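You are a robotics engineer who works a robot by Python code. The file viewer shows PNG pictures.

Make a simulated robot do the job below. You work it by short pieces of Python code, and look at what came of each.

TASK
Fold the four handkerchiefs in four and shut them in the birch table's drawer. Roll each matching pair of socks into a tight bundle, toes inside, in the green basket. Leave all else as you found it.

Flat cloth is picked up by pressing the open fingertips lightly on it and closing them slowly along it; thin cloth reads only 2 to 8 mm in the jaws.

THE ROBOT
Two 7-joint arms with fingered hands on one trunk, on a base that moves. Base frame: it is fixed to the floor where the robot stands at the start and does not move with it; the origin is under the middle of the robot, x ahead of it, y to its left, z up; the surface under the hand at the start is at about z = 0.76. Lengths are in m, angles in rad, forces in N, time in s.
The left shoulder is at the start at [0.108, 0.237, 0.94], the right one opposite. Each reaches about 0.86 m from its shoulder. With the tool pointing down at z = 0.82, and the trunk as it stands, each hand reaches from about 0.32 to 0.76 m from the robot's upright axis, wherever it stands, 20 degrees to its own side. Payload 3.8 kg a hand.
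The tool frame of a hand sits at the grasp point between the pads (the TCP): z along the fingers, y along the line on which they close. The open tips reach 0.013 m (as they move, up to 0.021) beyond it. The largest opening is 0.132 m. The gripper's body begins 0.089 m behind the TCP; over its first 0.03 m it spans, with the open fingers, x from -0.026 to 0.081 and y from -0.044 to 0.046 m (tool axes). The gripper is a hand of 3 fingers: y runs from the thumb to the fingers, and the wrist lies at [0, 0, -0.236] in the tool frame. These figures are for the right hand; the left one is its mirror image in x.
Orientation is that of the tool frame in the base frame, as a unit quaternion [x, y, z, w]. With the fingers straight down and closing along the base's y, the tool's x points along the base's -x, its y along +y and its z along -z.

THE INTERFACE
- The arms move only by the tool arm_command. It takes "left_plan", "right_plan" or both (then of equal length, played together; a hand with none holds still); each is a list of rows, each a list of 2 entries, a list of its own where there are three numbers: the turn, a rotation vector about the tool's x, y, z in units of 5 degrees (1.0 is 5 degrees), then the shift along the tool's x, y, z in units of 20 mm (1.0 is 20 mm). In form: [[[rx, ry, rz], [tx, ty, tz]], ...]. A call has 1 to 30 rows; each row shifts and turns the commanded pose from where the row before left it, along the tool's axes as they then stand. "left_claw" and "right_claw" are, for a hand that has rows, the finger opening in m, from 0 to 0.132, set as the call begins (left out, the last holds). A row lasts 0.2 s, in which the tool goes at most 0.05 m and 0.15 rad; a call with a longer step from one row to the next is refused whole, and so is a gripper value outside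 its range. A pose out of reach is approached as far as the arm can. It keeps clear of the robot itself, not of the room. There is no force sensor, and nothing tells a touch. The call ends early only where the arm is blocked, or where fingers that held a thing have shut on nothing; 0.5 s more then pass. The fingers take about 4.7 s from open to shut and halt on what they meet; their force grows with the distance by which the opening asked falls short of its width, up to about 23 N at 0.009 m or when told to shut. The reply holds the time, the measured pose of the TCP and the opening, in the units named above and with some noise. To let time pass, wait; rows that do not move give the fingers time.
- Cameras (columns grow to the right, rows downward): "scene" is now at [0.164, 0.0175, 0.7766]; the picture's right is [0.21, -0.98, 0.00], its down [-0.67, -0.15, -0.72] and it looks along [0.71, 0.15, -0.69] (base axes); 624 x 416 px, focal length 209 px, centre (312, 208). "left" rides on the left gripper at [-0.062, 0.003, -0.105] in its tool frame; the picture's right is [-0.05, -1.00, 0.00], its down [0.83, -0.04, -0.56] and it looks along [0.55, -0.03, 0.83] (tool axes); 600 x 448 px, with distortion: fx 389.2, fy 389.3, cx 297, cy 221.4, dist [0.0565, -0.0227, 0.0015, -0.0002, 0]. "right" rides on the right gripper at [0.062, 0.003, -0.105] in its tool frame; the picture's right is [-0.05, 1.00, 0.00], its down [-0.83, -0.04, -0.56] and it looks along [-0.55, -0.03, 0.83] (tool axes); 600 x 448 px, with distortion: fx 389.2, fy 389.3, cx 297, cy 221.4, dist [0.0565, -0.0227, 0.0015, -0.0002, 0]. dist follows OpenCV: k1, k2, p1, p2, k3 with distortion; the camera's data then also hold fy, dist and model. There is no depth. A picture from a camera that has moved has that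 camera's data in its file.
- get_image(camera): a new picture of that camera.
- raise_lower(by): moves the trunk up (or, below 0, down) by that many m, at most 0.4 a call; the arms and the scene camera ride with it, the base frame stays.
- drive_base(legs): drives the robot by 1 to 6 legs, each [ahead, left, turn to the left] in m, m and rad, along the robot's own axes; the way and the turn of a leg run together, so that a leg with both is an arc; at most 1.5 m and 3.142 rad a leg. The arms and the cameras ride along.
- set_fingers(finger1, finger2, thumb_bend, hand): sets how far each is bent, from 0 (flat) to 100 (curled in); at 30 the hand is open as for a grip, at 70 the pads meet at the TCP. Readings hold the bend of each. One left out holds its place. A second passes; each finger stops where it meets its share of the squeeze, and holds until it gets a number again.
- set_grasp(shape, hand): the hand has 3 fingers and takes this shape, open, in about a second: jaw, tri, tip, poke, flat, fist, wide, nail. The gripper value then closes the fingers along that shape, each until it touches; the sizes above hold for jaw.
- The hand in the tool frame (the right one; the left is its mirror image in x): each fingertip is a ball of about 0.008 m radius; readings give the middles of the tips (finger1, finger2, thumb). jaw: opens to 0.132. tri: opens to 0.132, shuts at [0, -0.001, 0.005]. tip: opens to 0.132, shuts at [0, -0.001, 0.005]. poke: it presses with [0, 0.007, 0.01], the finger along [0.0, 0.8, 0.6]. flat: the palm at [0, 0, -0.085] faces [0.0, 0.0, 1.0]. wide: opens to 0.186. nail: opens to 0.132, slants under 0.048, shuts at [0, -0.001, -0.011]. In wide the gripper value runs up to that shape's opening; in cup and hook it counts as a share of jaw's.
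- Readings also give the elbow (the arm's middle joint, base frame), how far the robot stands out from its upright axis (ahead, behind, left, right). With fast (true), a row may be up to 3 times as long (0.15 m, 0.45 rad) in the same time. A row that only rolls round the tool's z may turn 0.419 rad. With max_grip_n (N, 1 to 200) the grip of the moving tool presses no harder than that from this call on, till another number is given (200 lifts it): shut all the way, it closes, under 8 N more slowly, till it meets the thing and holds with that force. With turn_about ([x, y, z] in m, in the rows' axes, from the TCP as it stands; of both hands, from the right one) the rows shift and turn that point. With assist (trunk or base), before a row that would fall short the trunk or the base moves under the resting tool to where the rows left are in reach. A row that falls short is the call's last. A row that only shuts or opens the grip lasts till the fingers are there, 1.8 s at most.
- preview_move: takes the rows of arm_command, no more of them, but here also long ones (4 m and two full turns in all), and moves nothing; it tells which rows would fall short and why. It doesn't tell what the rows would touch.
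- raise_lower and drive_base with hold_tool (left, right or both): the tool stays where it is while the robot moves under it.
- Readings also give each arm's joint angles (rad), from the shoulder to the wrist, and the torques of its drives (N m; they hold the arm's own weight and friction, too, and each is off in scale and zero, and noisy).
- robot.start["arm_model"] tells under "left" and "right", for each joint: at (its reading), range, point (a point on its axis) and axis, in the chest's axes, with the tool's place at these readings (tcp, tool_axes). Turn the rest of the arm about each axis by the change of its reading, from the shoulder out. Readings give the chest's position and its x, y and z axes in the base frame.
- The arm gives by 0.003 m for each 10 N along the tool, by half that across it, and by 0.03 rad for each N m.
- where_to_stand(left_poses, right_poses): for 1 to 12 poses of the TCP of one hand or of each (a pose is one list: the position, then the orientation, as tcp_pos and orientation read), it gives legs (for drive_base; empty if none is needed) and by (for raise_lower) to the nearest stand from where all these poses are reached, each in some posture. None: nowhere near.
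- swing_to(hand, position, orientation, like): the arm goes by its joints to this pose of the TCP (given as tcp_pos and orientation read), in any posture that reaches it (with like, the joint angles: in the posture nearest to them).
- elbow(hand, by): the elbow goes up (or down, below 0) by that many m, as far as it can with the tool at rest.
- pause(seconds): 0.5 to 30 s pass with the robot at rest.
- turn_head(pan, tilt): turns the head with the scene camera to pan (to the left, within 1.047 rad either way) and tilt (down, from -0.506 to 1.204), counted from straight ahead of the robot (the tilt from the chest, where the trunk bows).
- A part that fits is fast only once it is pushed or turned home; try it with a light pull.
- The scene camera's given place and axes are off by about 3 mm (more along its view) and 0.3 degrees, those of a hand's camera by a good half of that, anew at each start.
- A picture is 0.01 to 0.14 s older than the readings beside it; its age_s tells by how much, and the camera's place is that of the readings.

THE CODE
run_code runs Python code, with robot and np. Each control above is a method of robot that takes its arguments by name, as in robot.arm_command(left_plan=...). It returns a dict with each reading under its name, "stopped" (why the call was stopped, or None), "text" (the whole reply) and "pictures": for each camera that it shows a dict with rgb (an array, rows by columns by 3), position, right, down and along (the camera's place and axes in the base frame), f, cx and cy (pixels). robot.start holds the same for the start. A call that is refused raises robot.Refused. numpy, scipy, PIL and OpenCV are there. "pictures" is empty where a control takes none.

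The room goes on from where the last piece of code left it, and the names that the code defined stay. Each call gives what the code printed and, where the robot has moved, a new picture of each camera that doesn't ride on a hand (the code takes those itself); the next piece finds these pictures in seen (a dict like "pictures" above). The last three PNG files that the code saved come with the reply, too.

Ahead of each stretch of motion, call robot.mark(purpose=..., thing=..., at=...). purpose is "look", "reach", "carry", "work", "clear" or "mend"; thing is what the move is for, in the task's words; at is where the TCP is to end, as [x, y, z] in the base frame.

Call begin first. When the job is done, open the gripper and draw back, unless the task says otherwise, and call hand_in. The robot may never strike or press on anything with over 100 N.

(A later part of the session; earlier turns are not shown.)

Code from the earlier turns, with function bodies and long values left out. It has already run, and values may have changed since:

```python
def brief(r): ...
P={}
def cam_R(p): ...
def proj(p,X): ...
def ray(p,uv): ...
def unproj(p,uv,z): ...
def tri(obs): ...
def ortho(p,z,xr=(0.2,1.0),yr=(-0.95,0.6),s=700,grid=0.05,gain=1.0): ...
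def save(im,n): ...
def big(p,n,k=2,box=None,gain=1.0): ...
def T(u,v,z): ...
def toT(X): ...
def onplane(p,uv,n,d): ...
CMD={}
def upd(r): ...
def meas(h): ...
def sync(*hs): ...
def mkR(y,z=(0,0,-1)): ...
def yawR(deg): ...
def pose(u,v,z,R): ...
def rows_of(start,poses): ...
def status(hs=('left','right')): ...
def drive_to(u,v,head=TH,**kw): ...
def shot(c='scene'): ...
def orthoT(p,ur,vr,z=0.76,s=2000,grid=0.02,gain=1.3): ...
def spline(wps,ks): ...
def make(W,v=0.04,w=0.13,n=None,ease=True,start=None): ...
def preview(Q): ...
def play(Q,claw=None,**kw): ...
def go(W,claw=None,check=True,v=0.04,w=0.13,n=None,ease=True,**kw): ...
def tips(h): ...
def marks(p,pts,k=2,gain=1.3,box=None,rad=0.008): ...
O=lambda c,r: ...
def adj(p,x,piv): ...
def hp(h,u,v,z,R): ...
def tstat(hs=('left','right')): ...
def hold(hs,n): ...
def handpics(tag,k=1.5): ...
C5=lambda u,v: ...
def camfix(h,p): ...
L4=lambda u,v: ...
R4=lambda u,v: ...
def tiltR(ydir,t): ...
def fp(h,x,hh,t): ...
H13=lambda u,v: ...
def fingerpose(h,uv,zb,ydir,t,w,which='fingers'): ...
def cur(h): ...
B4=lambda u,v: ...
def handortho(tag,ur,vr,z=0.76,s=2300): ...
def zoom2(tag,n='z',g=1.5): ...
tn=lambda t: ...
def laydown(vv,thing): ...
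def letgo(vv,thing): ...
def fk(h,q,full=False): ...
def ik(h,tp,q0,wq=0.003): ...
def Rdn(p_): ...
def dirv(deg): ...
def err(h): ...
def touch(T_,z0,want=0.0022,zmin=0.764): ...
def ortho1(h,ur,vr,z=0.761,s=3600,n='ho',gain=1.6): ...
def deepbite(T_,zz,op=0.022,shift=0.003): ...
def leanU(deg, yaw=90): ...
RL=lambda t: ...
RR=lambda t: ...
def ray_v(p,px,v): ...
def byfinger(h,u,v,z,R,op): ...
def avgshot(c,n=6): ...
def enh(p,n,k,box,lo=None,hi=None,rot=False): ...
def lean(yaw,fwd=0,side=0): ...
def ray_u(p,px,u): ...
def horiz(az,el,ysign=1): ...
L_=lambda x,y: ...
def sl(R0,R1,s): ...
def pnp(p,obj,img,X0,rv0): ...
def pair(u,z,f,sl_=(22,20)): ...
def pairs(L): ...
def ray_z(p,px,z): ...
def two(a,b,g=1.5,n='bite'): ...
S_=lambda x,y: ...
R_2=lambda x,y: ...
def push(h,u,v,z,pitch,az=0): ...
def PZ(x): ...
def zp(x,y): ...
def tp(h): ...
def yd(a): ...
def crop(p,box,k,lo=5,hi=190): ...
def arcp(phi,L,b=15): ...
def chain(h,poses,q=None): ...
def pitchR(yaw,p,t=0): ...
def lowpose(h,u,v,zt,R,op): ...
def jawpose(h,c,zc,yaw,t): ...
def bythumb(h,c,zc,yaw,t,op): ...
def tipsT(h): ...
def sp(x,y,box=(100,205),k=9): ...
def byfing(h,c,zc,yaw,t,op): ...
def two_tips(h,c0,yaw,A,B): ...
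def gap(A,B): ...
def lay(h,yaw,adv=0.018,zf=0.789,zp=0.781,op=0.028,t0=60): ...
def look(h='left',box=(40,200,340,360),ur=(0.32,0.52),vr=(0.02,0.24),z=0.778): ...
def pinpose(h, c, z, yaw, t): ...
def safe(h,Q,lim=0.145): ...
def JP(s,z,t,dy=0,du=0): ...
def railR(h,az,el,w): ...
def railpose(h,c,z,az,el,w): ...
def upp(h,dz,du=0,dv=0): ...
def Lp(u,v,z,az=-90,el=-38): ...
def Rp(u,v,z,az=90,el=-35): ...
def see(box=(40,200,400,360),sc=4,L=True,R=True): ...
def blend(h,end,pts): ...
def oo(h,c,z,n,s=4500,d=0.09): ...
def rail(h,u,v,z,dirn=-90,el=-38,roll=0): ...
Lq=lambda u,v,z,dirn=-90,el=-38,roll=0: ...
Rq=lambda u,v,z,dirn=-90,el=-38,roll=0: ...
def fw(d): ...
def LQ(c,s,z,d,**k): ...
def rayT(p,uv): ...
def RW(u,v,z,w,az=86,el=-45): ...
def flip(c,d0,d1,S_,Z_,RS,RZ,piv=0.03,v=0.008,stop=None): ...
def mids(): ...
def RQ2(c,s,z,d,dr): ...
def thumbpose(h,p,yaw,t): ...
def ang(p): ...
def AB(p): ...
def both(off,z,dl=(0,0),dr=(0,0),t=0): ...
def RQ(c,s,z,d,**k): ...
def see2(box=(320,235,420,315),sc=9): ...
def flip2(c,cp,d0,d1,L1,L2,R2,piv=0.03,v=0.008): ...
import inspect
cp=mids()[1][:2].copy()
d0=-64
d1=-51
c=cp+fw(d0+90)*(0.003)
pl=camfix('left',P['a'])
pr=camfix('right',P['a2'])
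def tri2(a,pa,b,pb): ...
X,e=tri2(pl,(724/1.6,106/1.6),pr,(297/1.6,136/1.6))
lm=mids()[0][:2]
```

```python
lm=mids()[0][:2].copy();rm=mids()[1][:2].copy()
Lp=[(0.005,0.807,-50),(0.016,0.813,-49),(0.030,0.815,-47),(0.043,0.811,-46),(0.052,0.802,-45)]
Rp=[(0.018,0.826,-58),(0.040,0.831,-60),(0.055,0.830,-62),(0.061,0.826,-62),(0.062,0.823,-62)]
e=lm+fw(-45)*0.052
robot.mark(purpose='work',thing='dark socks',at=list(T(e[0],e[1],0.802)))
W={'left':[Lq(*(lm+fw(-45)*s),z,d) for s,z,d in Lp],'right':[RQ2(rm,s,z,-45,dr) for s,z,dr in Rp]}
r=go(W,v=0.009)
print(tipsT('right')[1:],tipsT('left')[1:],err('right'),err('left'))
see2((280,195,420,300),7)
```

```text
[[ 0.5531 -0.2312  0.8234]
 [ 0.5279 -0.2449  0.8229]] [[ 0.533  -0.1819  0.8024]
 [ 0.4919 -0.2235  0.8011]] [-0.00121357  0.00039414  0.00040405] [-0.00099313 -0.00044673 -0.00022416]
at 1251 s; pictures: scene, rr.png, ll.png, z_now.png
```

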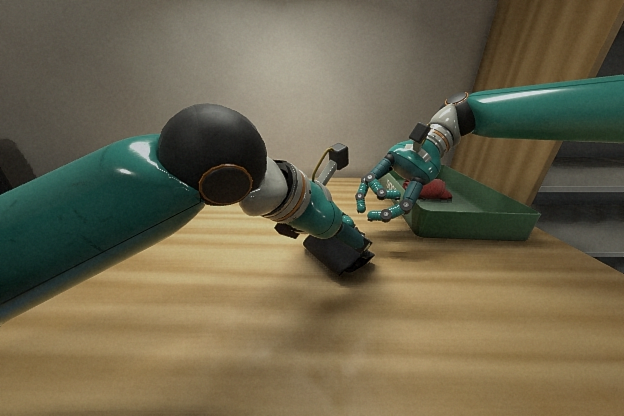

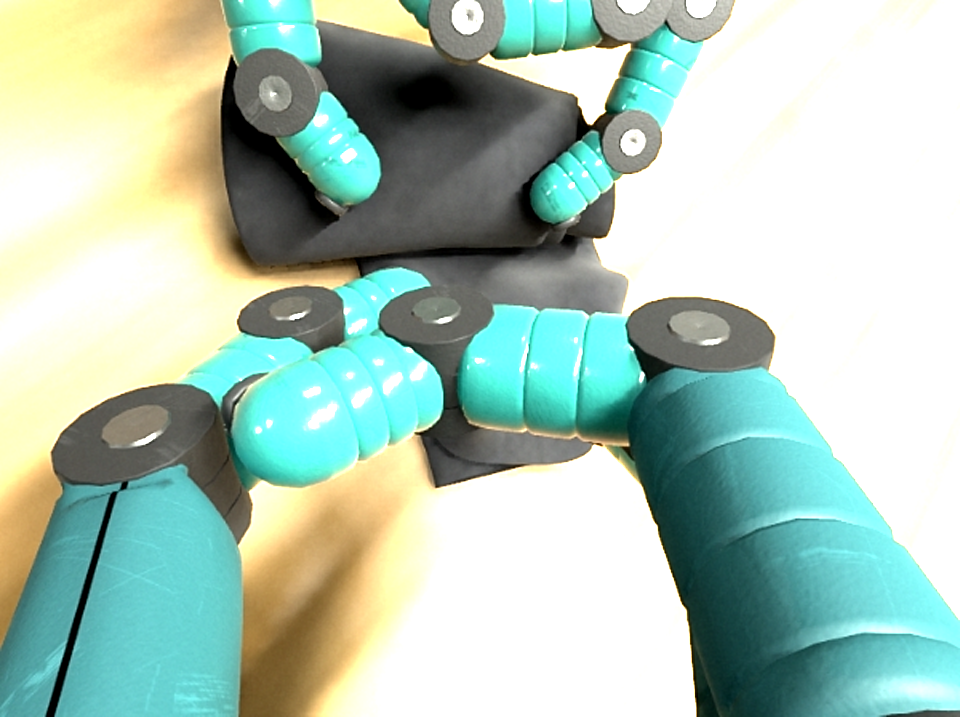

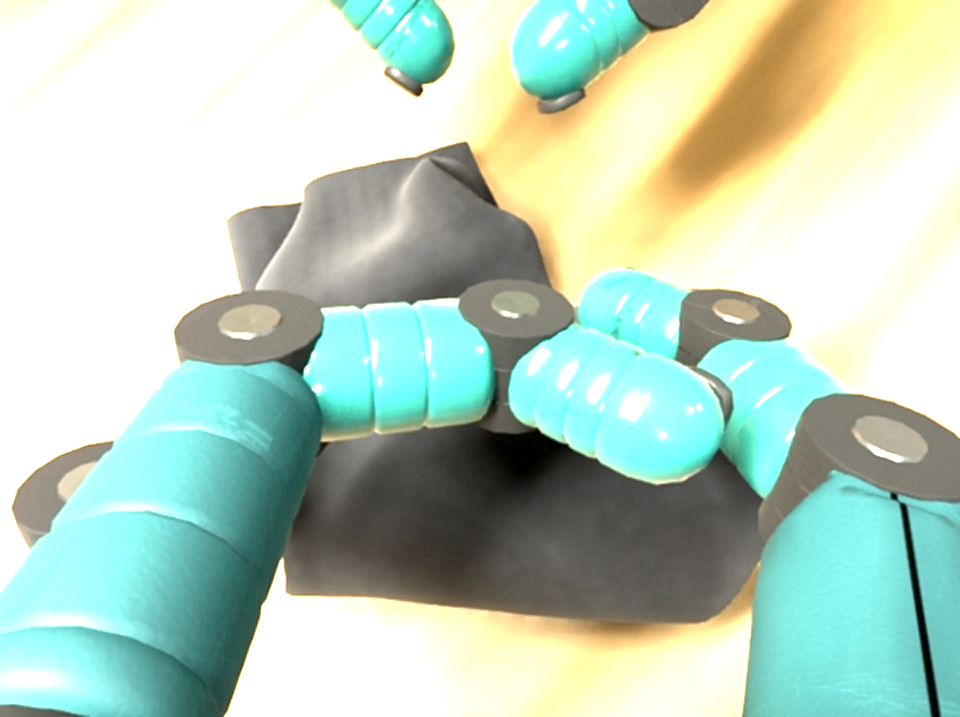

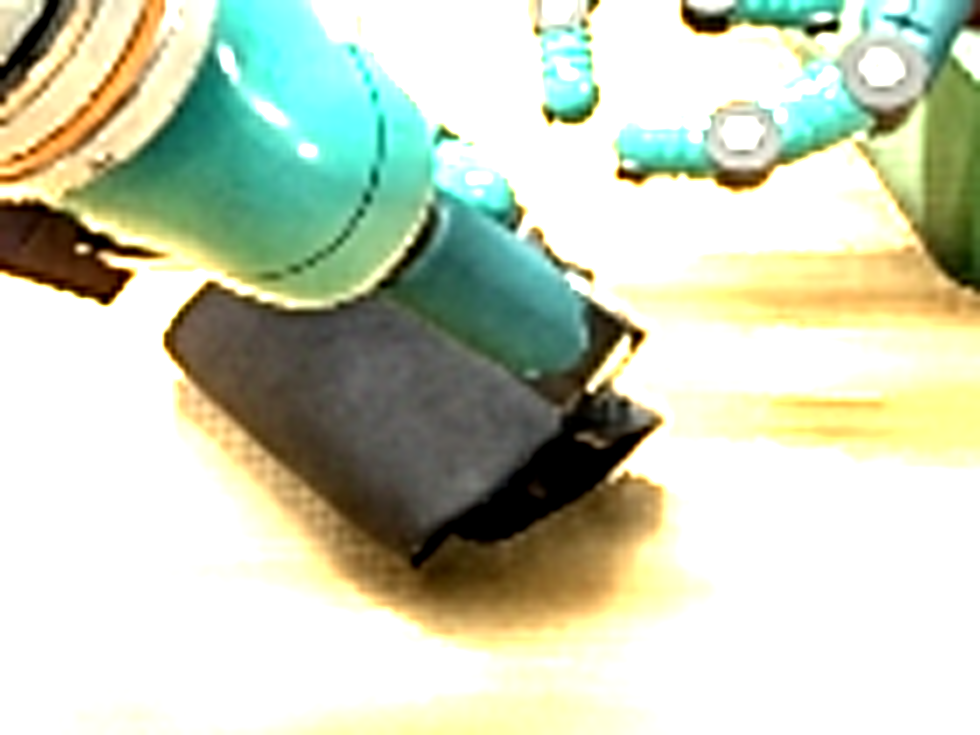

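```python
oo('left',(0.52,-0.20),0.775,'ol',s=4000,d=0.10)
oo('right',(0.52,-0.20),0.785,'or',s=4000,d=0.10)
P['b']=avgshot('scene',8);im=orthoT(P['b'],(0.40,0.62),(-0.30,-0.08),s=3600,z=0.775,gain=2.5);save(im,'os')
```

```text
at 1251 s; pictures: ol.png, or.png, os.png
```

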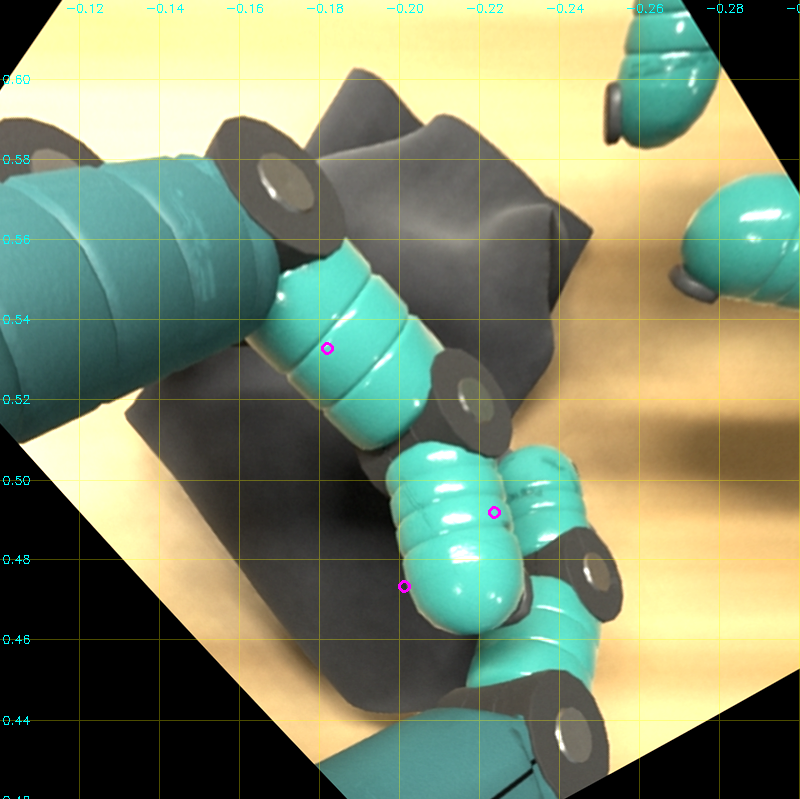

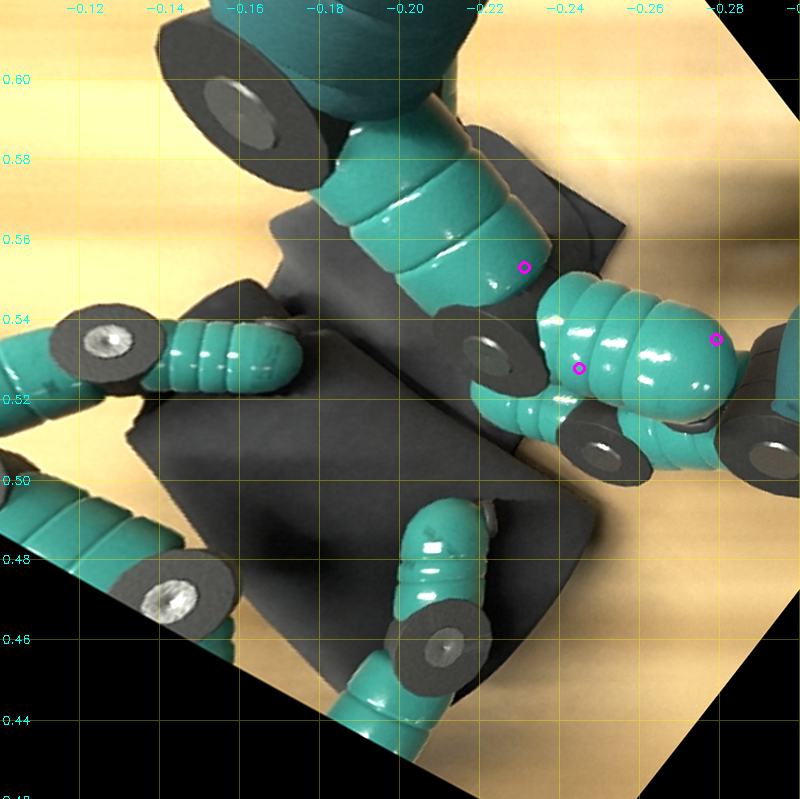

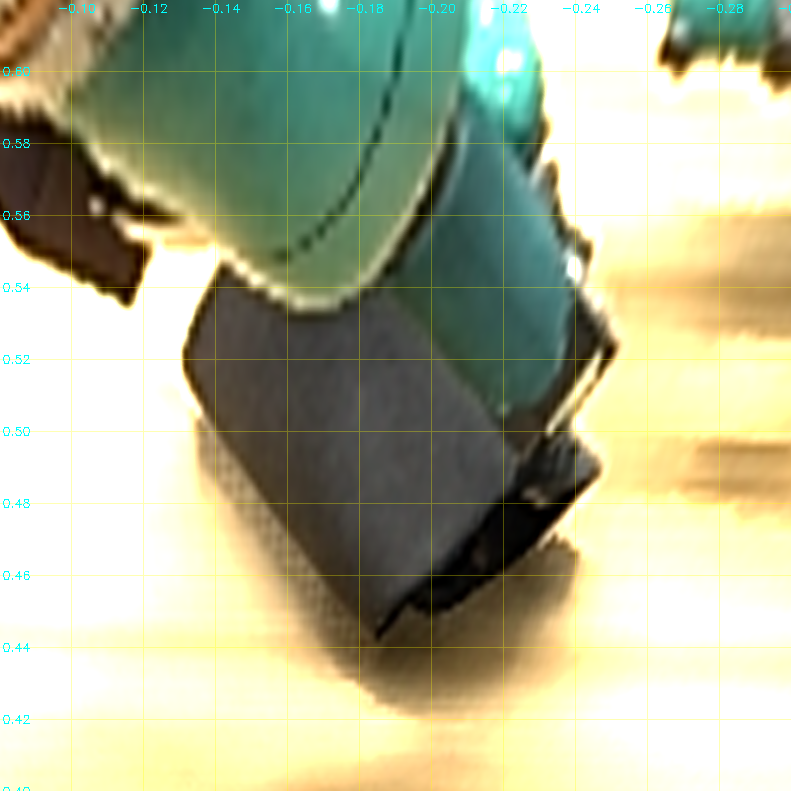

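```python
F0=np.array([0.522,-0.203]);dm=-42
lm=mids()[0][:2].copy()
pe=F0+fw(dm)*-0.012
robot.mark(purpose='work',thing='dark socks',at=list(T(pe[0],pe[1],0.794)))
Rw=[RQ2(F0,0.022,0.818,dm,-56),RQ2(F0,0.010,0.812,dm,-52),RQ2(F0,-0.005,0.809,dm,-50),RQ2(F0,-0.011,0.803,dm,-50),RQ2(F0,-0.012,0.794,dm,-50)]
Lw=[Lq(*lm,0.8022,-45),Lq(*(lm+fw(dm)*-0.002),0.808,-45),Lq(*(lm+fw(dm)*-0.016),0.812,-46),Lq(*(lm+fw(dm)*-0.023),0.813,-47),Lq(*(lm+fw(dm)*-0.026),0.813,-47)]
W={'left':Lw,'right':Rw}
r=go(W,v=0.008)
if r:
    print(tipsT('right')[1:],tipsT('left')[1:],err('right'),err('left'))
    see2((280,195,420,300),7)
```

```text
[[ 0.5235 -0.1851  0.7938]
 [ 0.5016 -0.2036  0.7932]] [[ 0.5131 -0.1649  0.8135]
 [ 0.4706 -0.2051  0.8124]] [-0.0007594   0.00051099 -0.00019595] [-9.94390144e-04 -3.67393703e-04 -2.41641459e-05]
at 1254 s; pictures: scene, rr.png, ll.png, z_now.png
```

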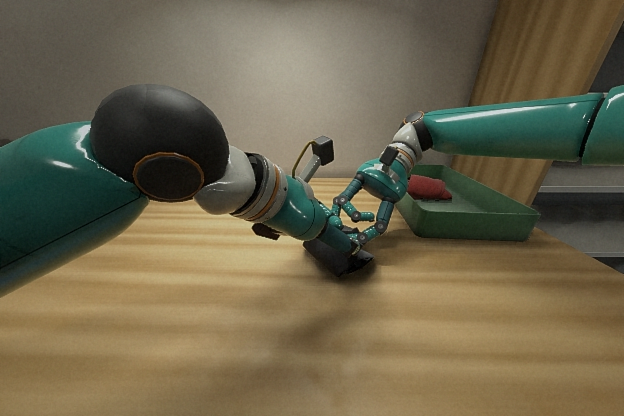

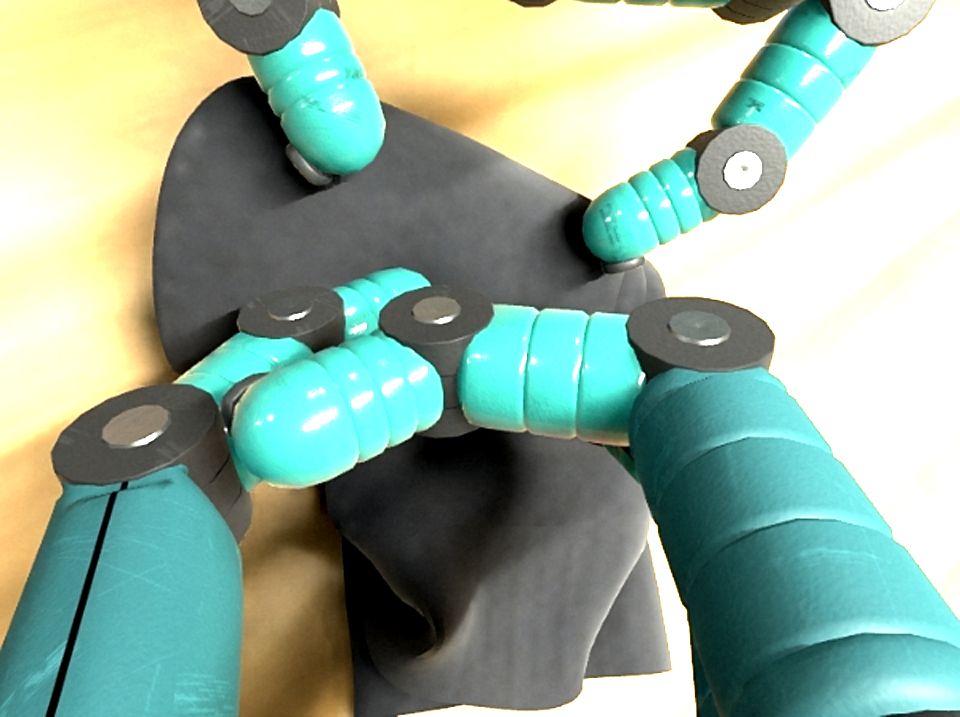

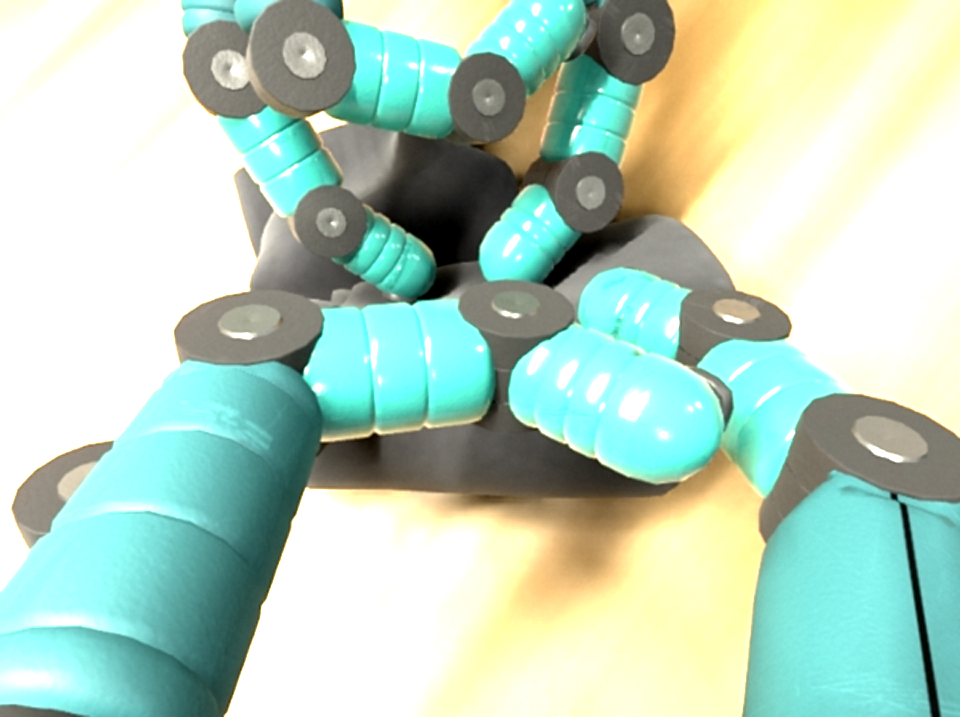

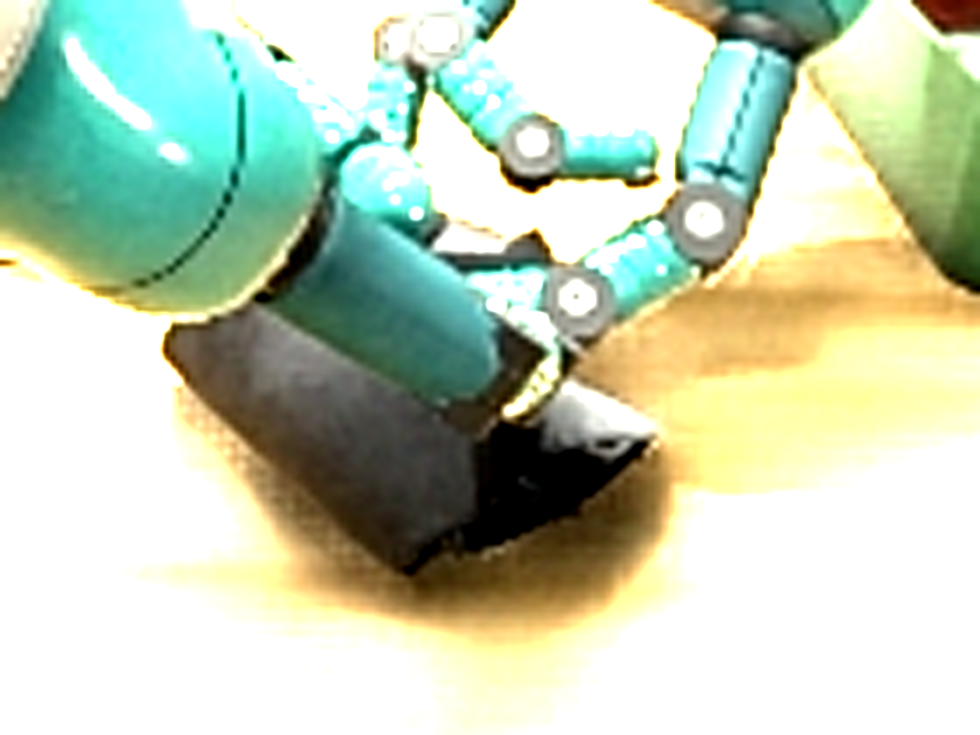

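```python
cp=mids()[1][:2].copy();d0=-52
RC=np.array([0.479,-0.160])   # middle of the rear fold
e=RC+fw(d0)*-0.022
robot.mark(purpose='work',thing='dark socks',at=list(T(e[0],e[1],0.769)))
r=go({'left':[LQ(RC,0.010,0.818,-48),LQ(RC,-0.011,0.810,-50),LQ(RC,-0.021,0.788,d0),LQ(RC,-0.022,0.7694,d0)]},v=0.014)
print(tipsT('right')[1:],tipsT('left')[1:],err('right'),err('left'))
see2((280,205,400,295),8)
oo('left',(0.50,-0.18),0.775,'ol')
```

```text
[[ 0.5236 -0.1851  0.7943]
 [ 0.5017 -0.2037  0.7937]] [[ 0.4872 -0.1247  0.7707]
 [ 0.4425 -0.1615  0.7699]] [-0.00064434  0.00042877  0.00030405] [-0.00089375 -0.00099692  0.00067584]
at 1256 s; pictures: scene, ll.png, z_now.png, ol.png
```

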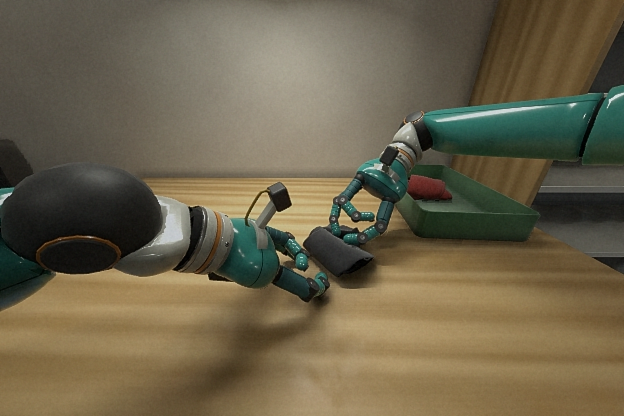

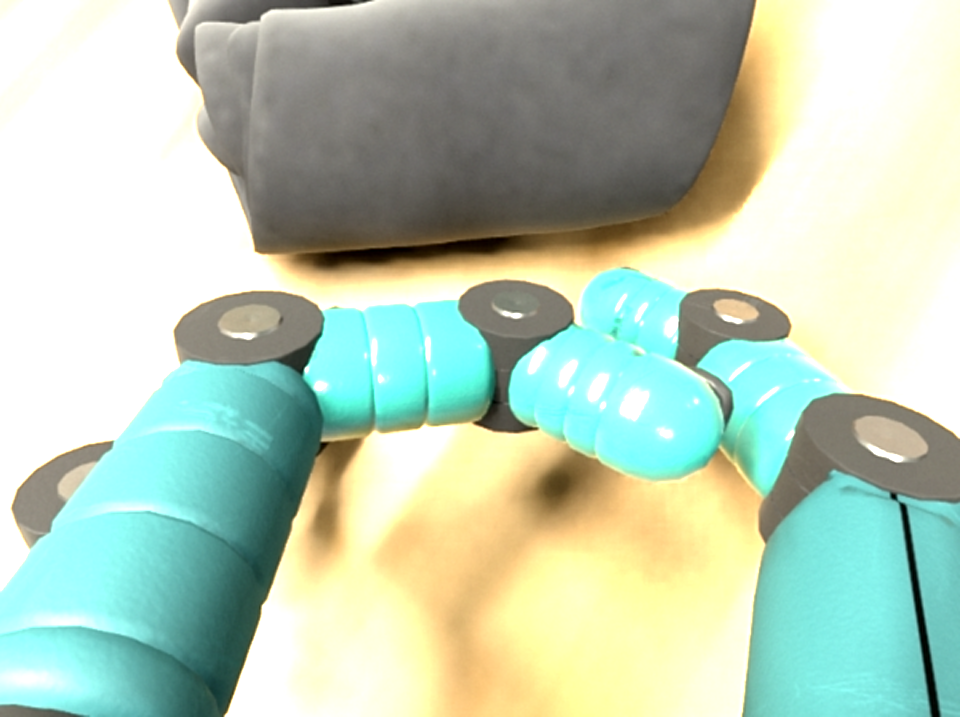

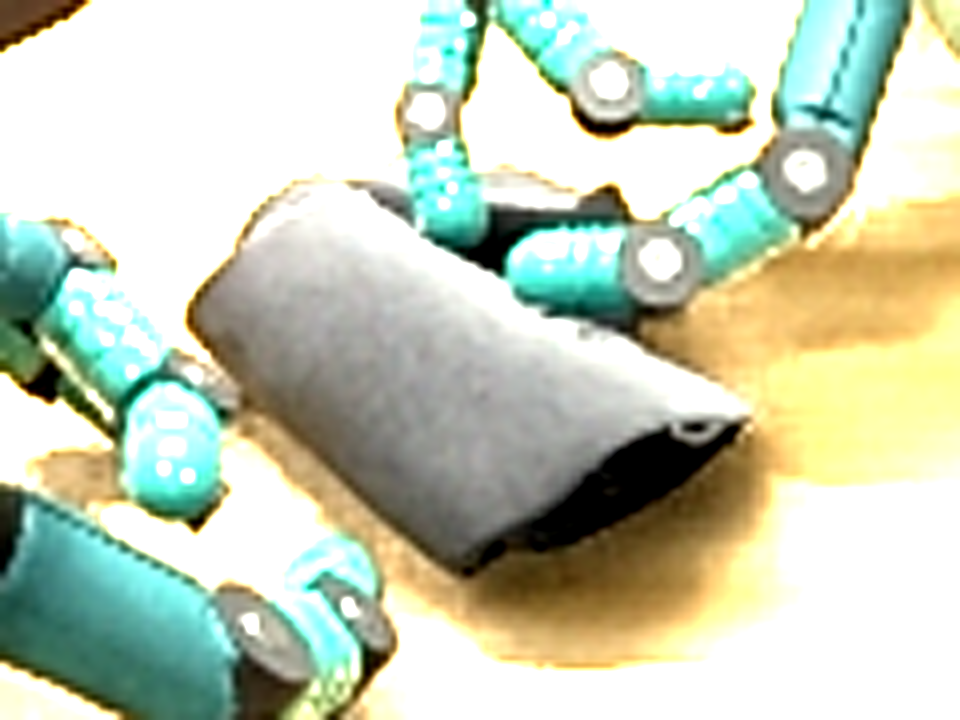

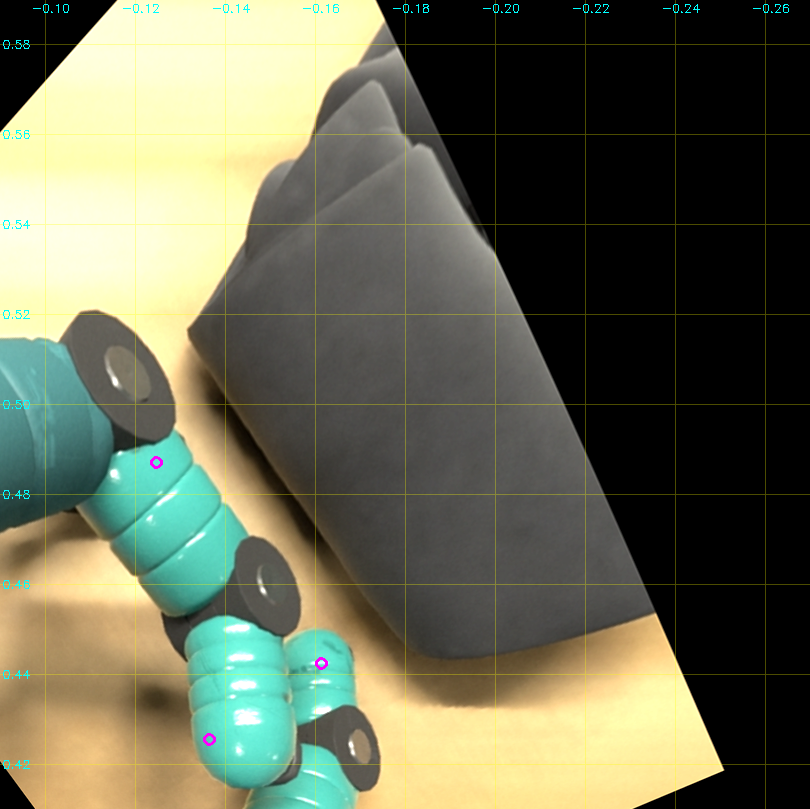

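```python
def PF(s,l=0,d=-42): return F0+fw(d)*s+fw(d+90)*l
L1=[(-0.059,0.006,0.7694,-54),(-0.053,0.006,0.779,-54),(-0.044,0.005,0.792,-52),(-0.034,0.004,0.804,-49)]
L2=[(-0.021,0.003,0.813,-46),(-0.005,0.003,0.819,-43),(0.013,0.003,0.8215,-40),(0.031,0.004,0.819,-37),(0.046,0.006,0.812,-35),(0.055,0.007,0.803,-34)]
R2=[(0.006,0.798,-52),(0.031,0.801,-55),(0.056,0.807,-58),(0.079,0.820,-62),(0.094,0.830,-65),(0.098,0.832,-66)]
Wl1=[Lq(*PF(s,l),z,d) for s,l,z,d in L1];Wl2=[Lq(*PF(s,l),z,d) for s,l,z,d in L2];Wr=[Rq(*PF(s),z,d) for s,z,d in R2]
e=PF(0.055,0.007)
robot.mark(purpose='work',thing='dark socks',at=list(T(e[0],e[1],0.803)))
t=preview(make({'left':Wl1+Wl2,'right':[CMD['right']]*4+Wr},0.03));print(t[:300])
if 'every row is in reach' in t:
    r=go({'left':Wl1},v=0.008)
    if r: r=go({'left':Wl2,'right':Wr},v=0.008)
    print(tipsT('right')[1:],tipsT('left')[1:],err('right'),err('left'))
    see2((300,185,440,290),7)
```

```text
every row is in reach
left fingertips at the last pose, as now bent (base frame): [[0.479, -0.325, 0.839], [0.538, -0.305, 0.801], [0.499, -0.347, 0.799]]
right fingertips at the last pose, as now bent (base frame): [[0.525, -0.412, 0.868], [0.554, -0.37, 0.832], [0.527, -0.378, 0.832]]
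[[ 0.6078 -0.2622  0.8309]
 [ 0.5818 -0.2742  0.8312]] [[ 0.583  -0.2104  0.8036]
 [ 0.5511 -0.2601  0.8029]] [-5.93772756e-05  7.30913409e-05  4.04993354e-06] [-3.62566683e-04 -7.32981648e-04 -2.41641459e-05]
at 1263 s; pictures: scene, rr.png, ll.png, z_now.png
```

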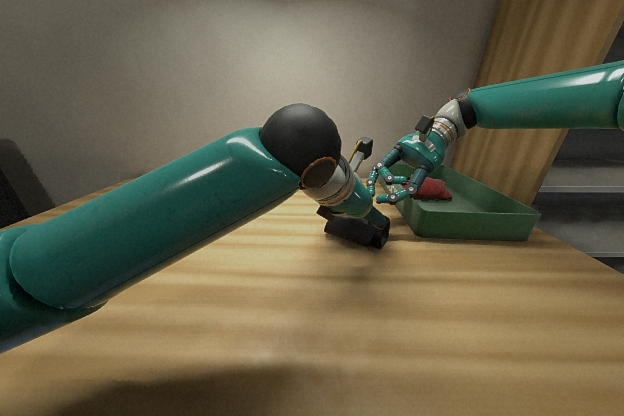

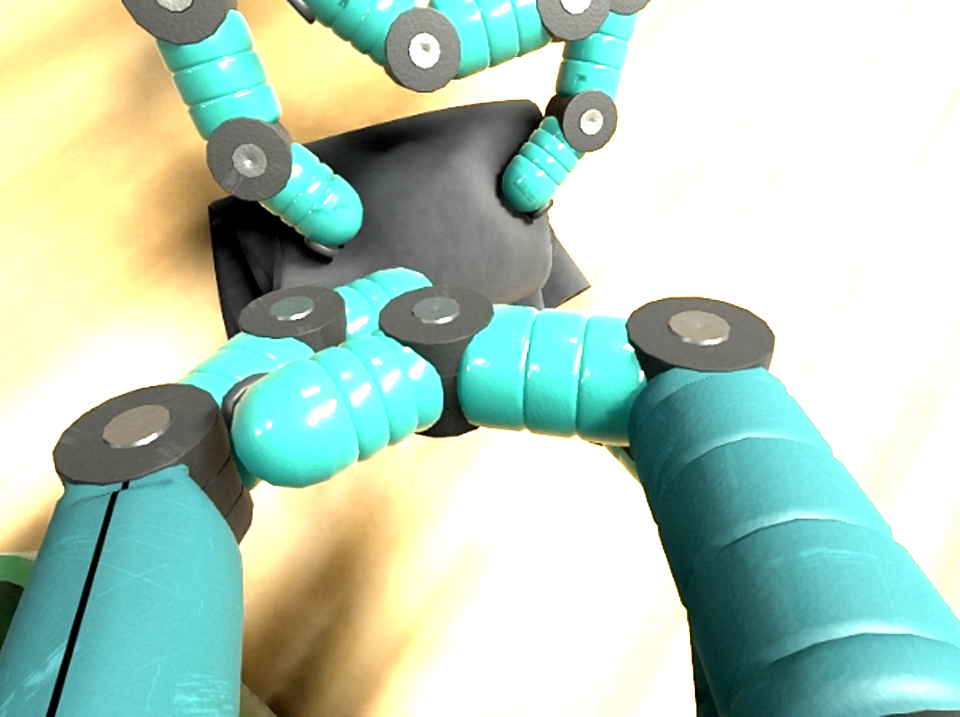

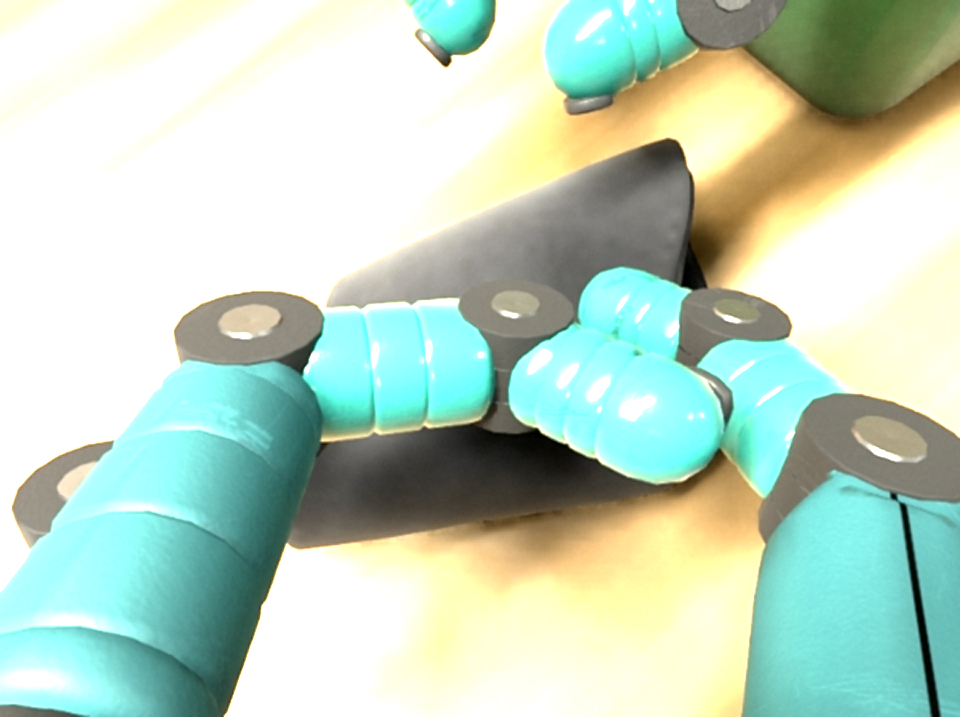

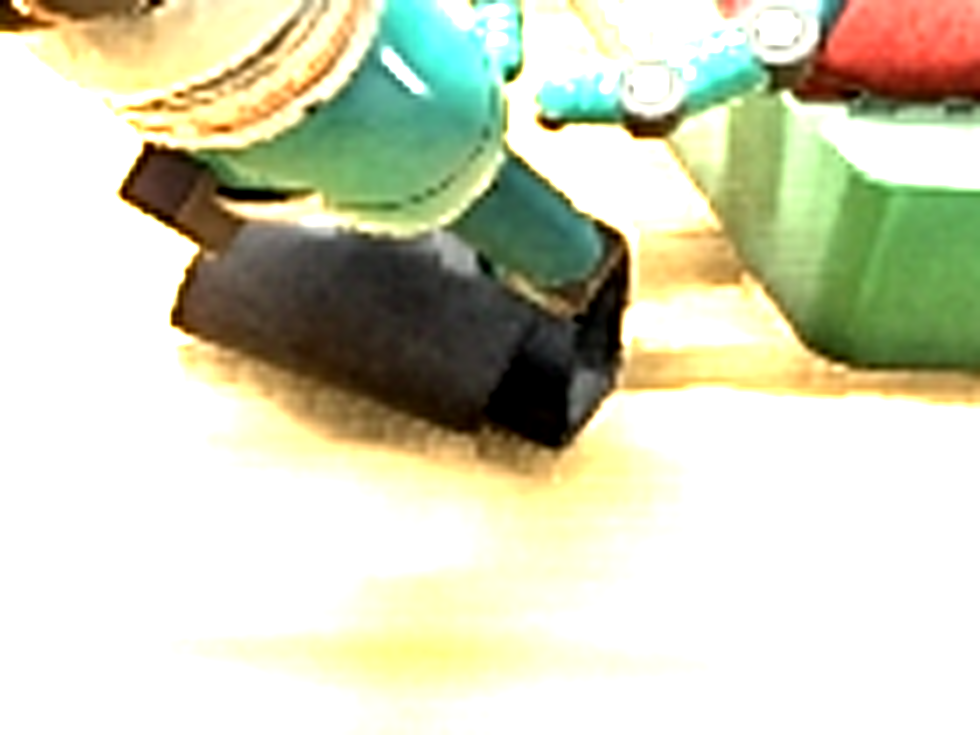

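```python
oo('left',(0.57,-0.24),0.785,'ol',s=4000,d=0.10)
oo('right',(0.57,-0.24),0.780,'or',s=4000,d=0.10)
P['b']=avgshot('scene',8);im=orthoT(P['b'],(0.46,0.68),(-0.36,-0.14),s=3600,z=0.770,gain=2.5);save(im,'os')
```

```text
at 1263 s; pictures: ol.png, or.png, os.png
```

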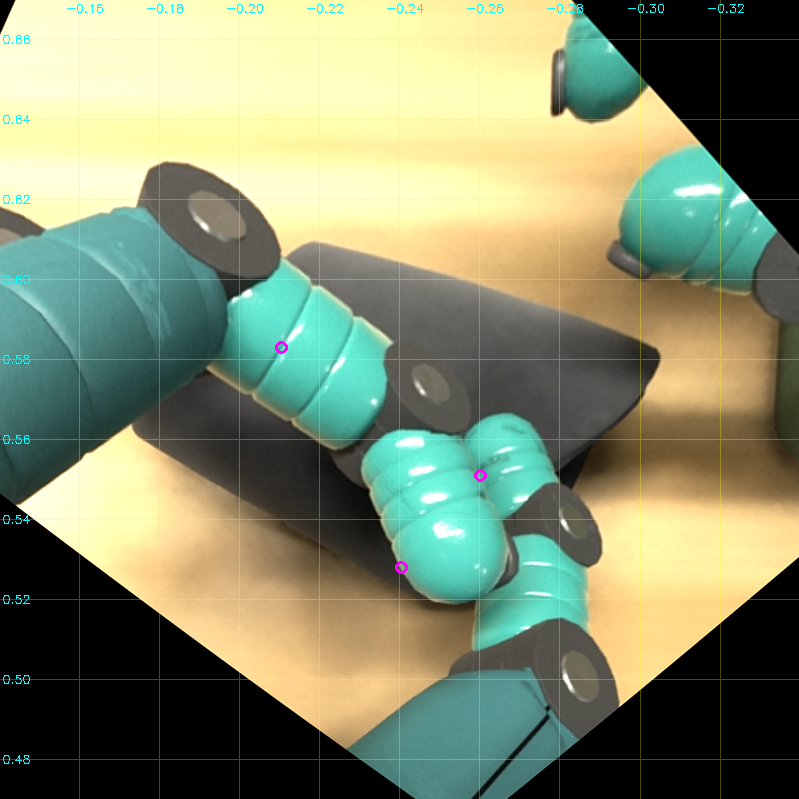

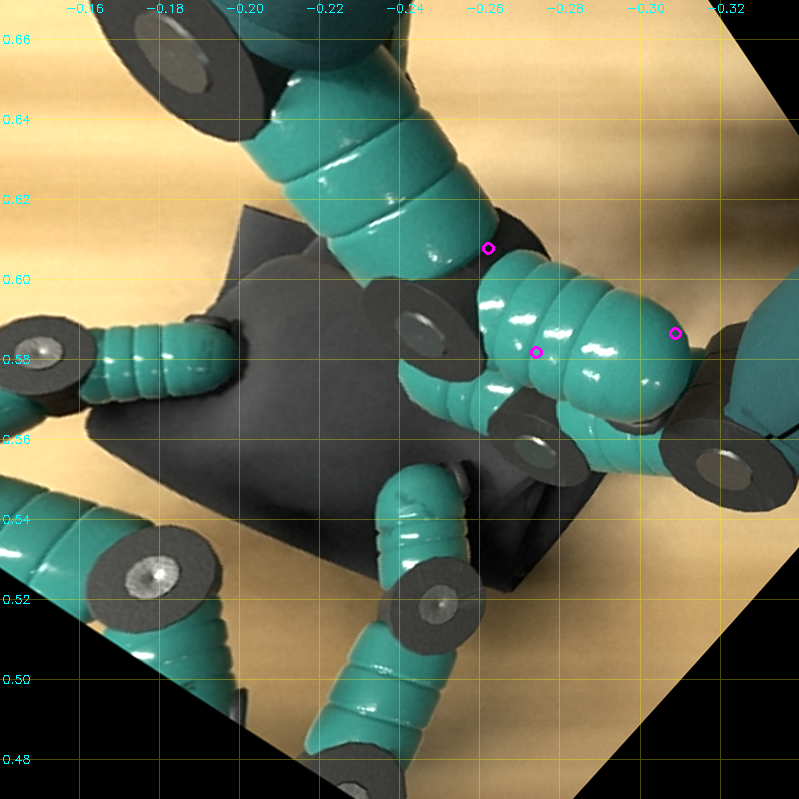

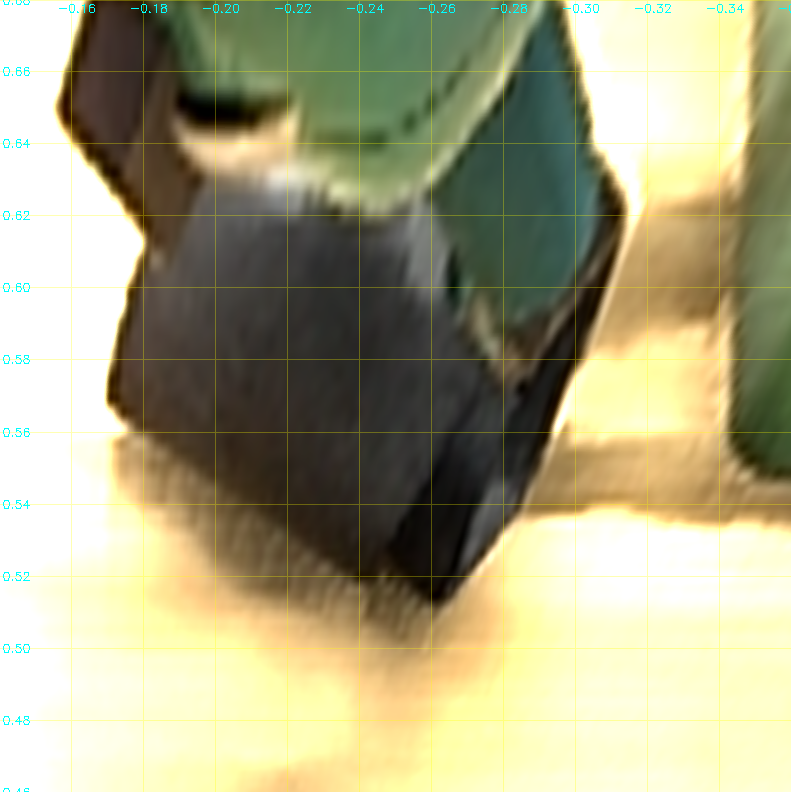

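```python
lm=mids()[0][:2].copy()
robot.mark(purpose='clear',thing='dark socks',at=list(T(lm[0]-0.004,lm[1]+0.003,0.828)))
r=go({'left':[Lq(*lm,0.812,-34),Lq(lm[0]-0.004,lm[1]+0.003,0.828,-34)]},v=0.004)
see2((300,185,440,290),7)
```

```text
at 1266 s; pictures: scene, rr.png, ll.png, z_now.png
```

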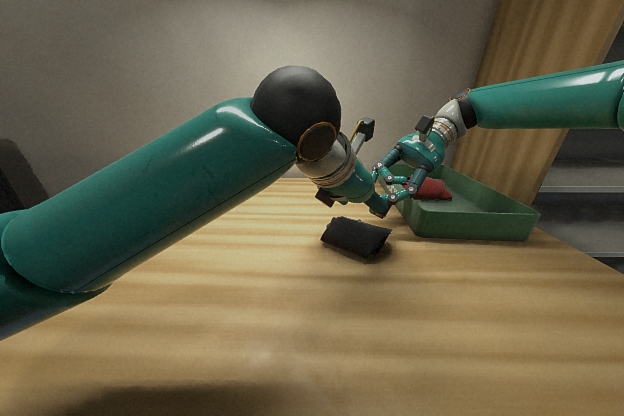

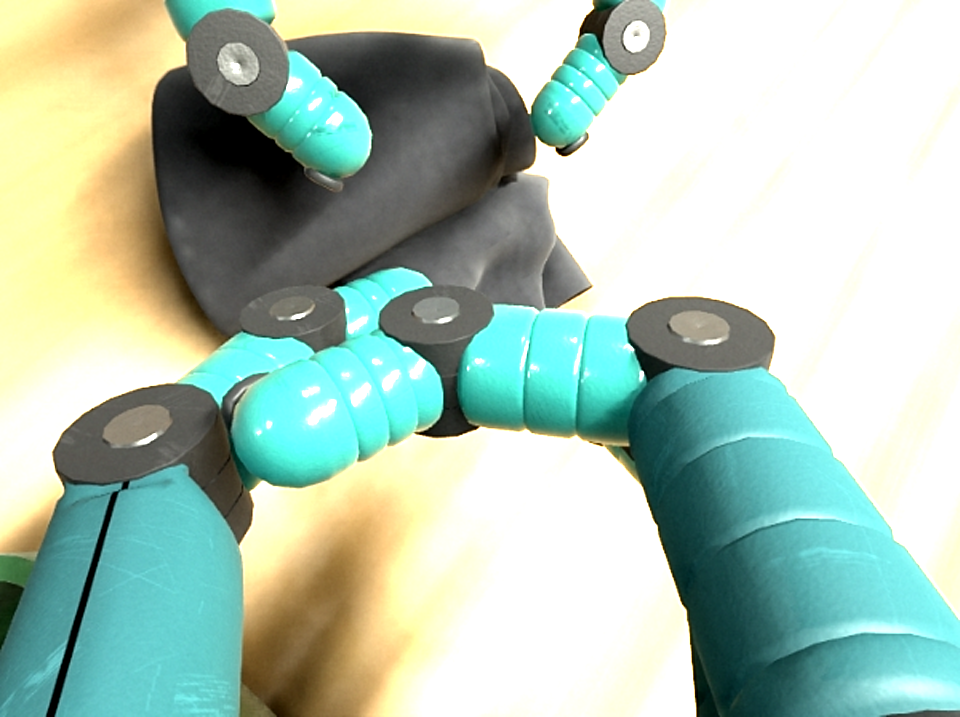

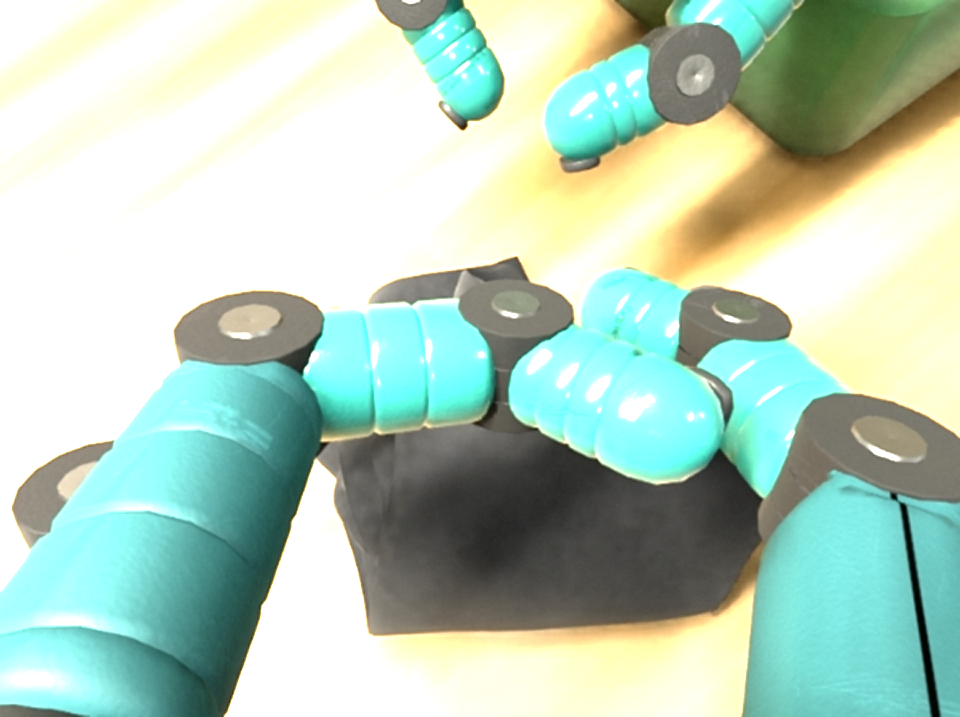

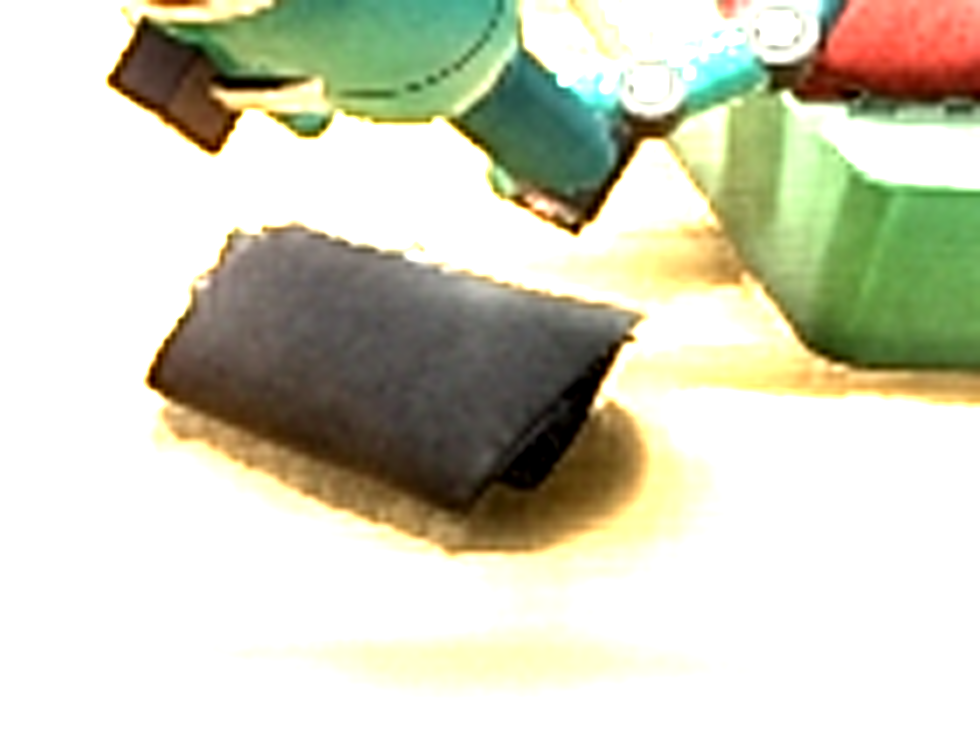

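```python
oo('left',(0.56,-0.23),0.780,'ol',s=4000,d=0.10)
oo('right',(0.56,-0.23),0.780,'or',s=4000,d=0.10)
P['b']=avgshot('scene',8);im=orthoT(P['b'],(0.45,0.67),(-0.34,-0.12),s=3600,z=0.775,gain=2.5);save(im,'os')
```

```text
at 1266 s; pictures: ol.png, or.png, os.png
```

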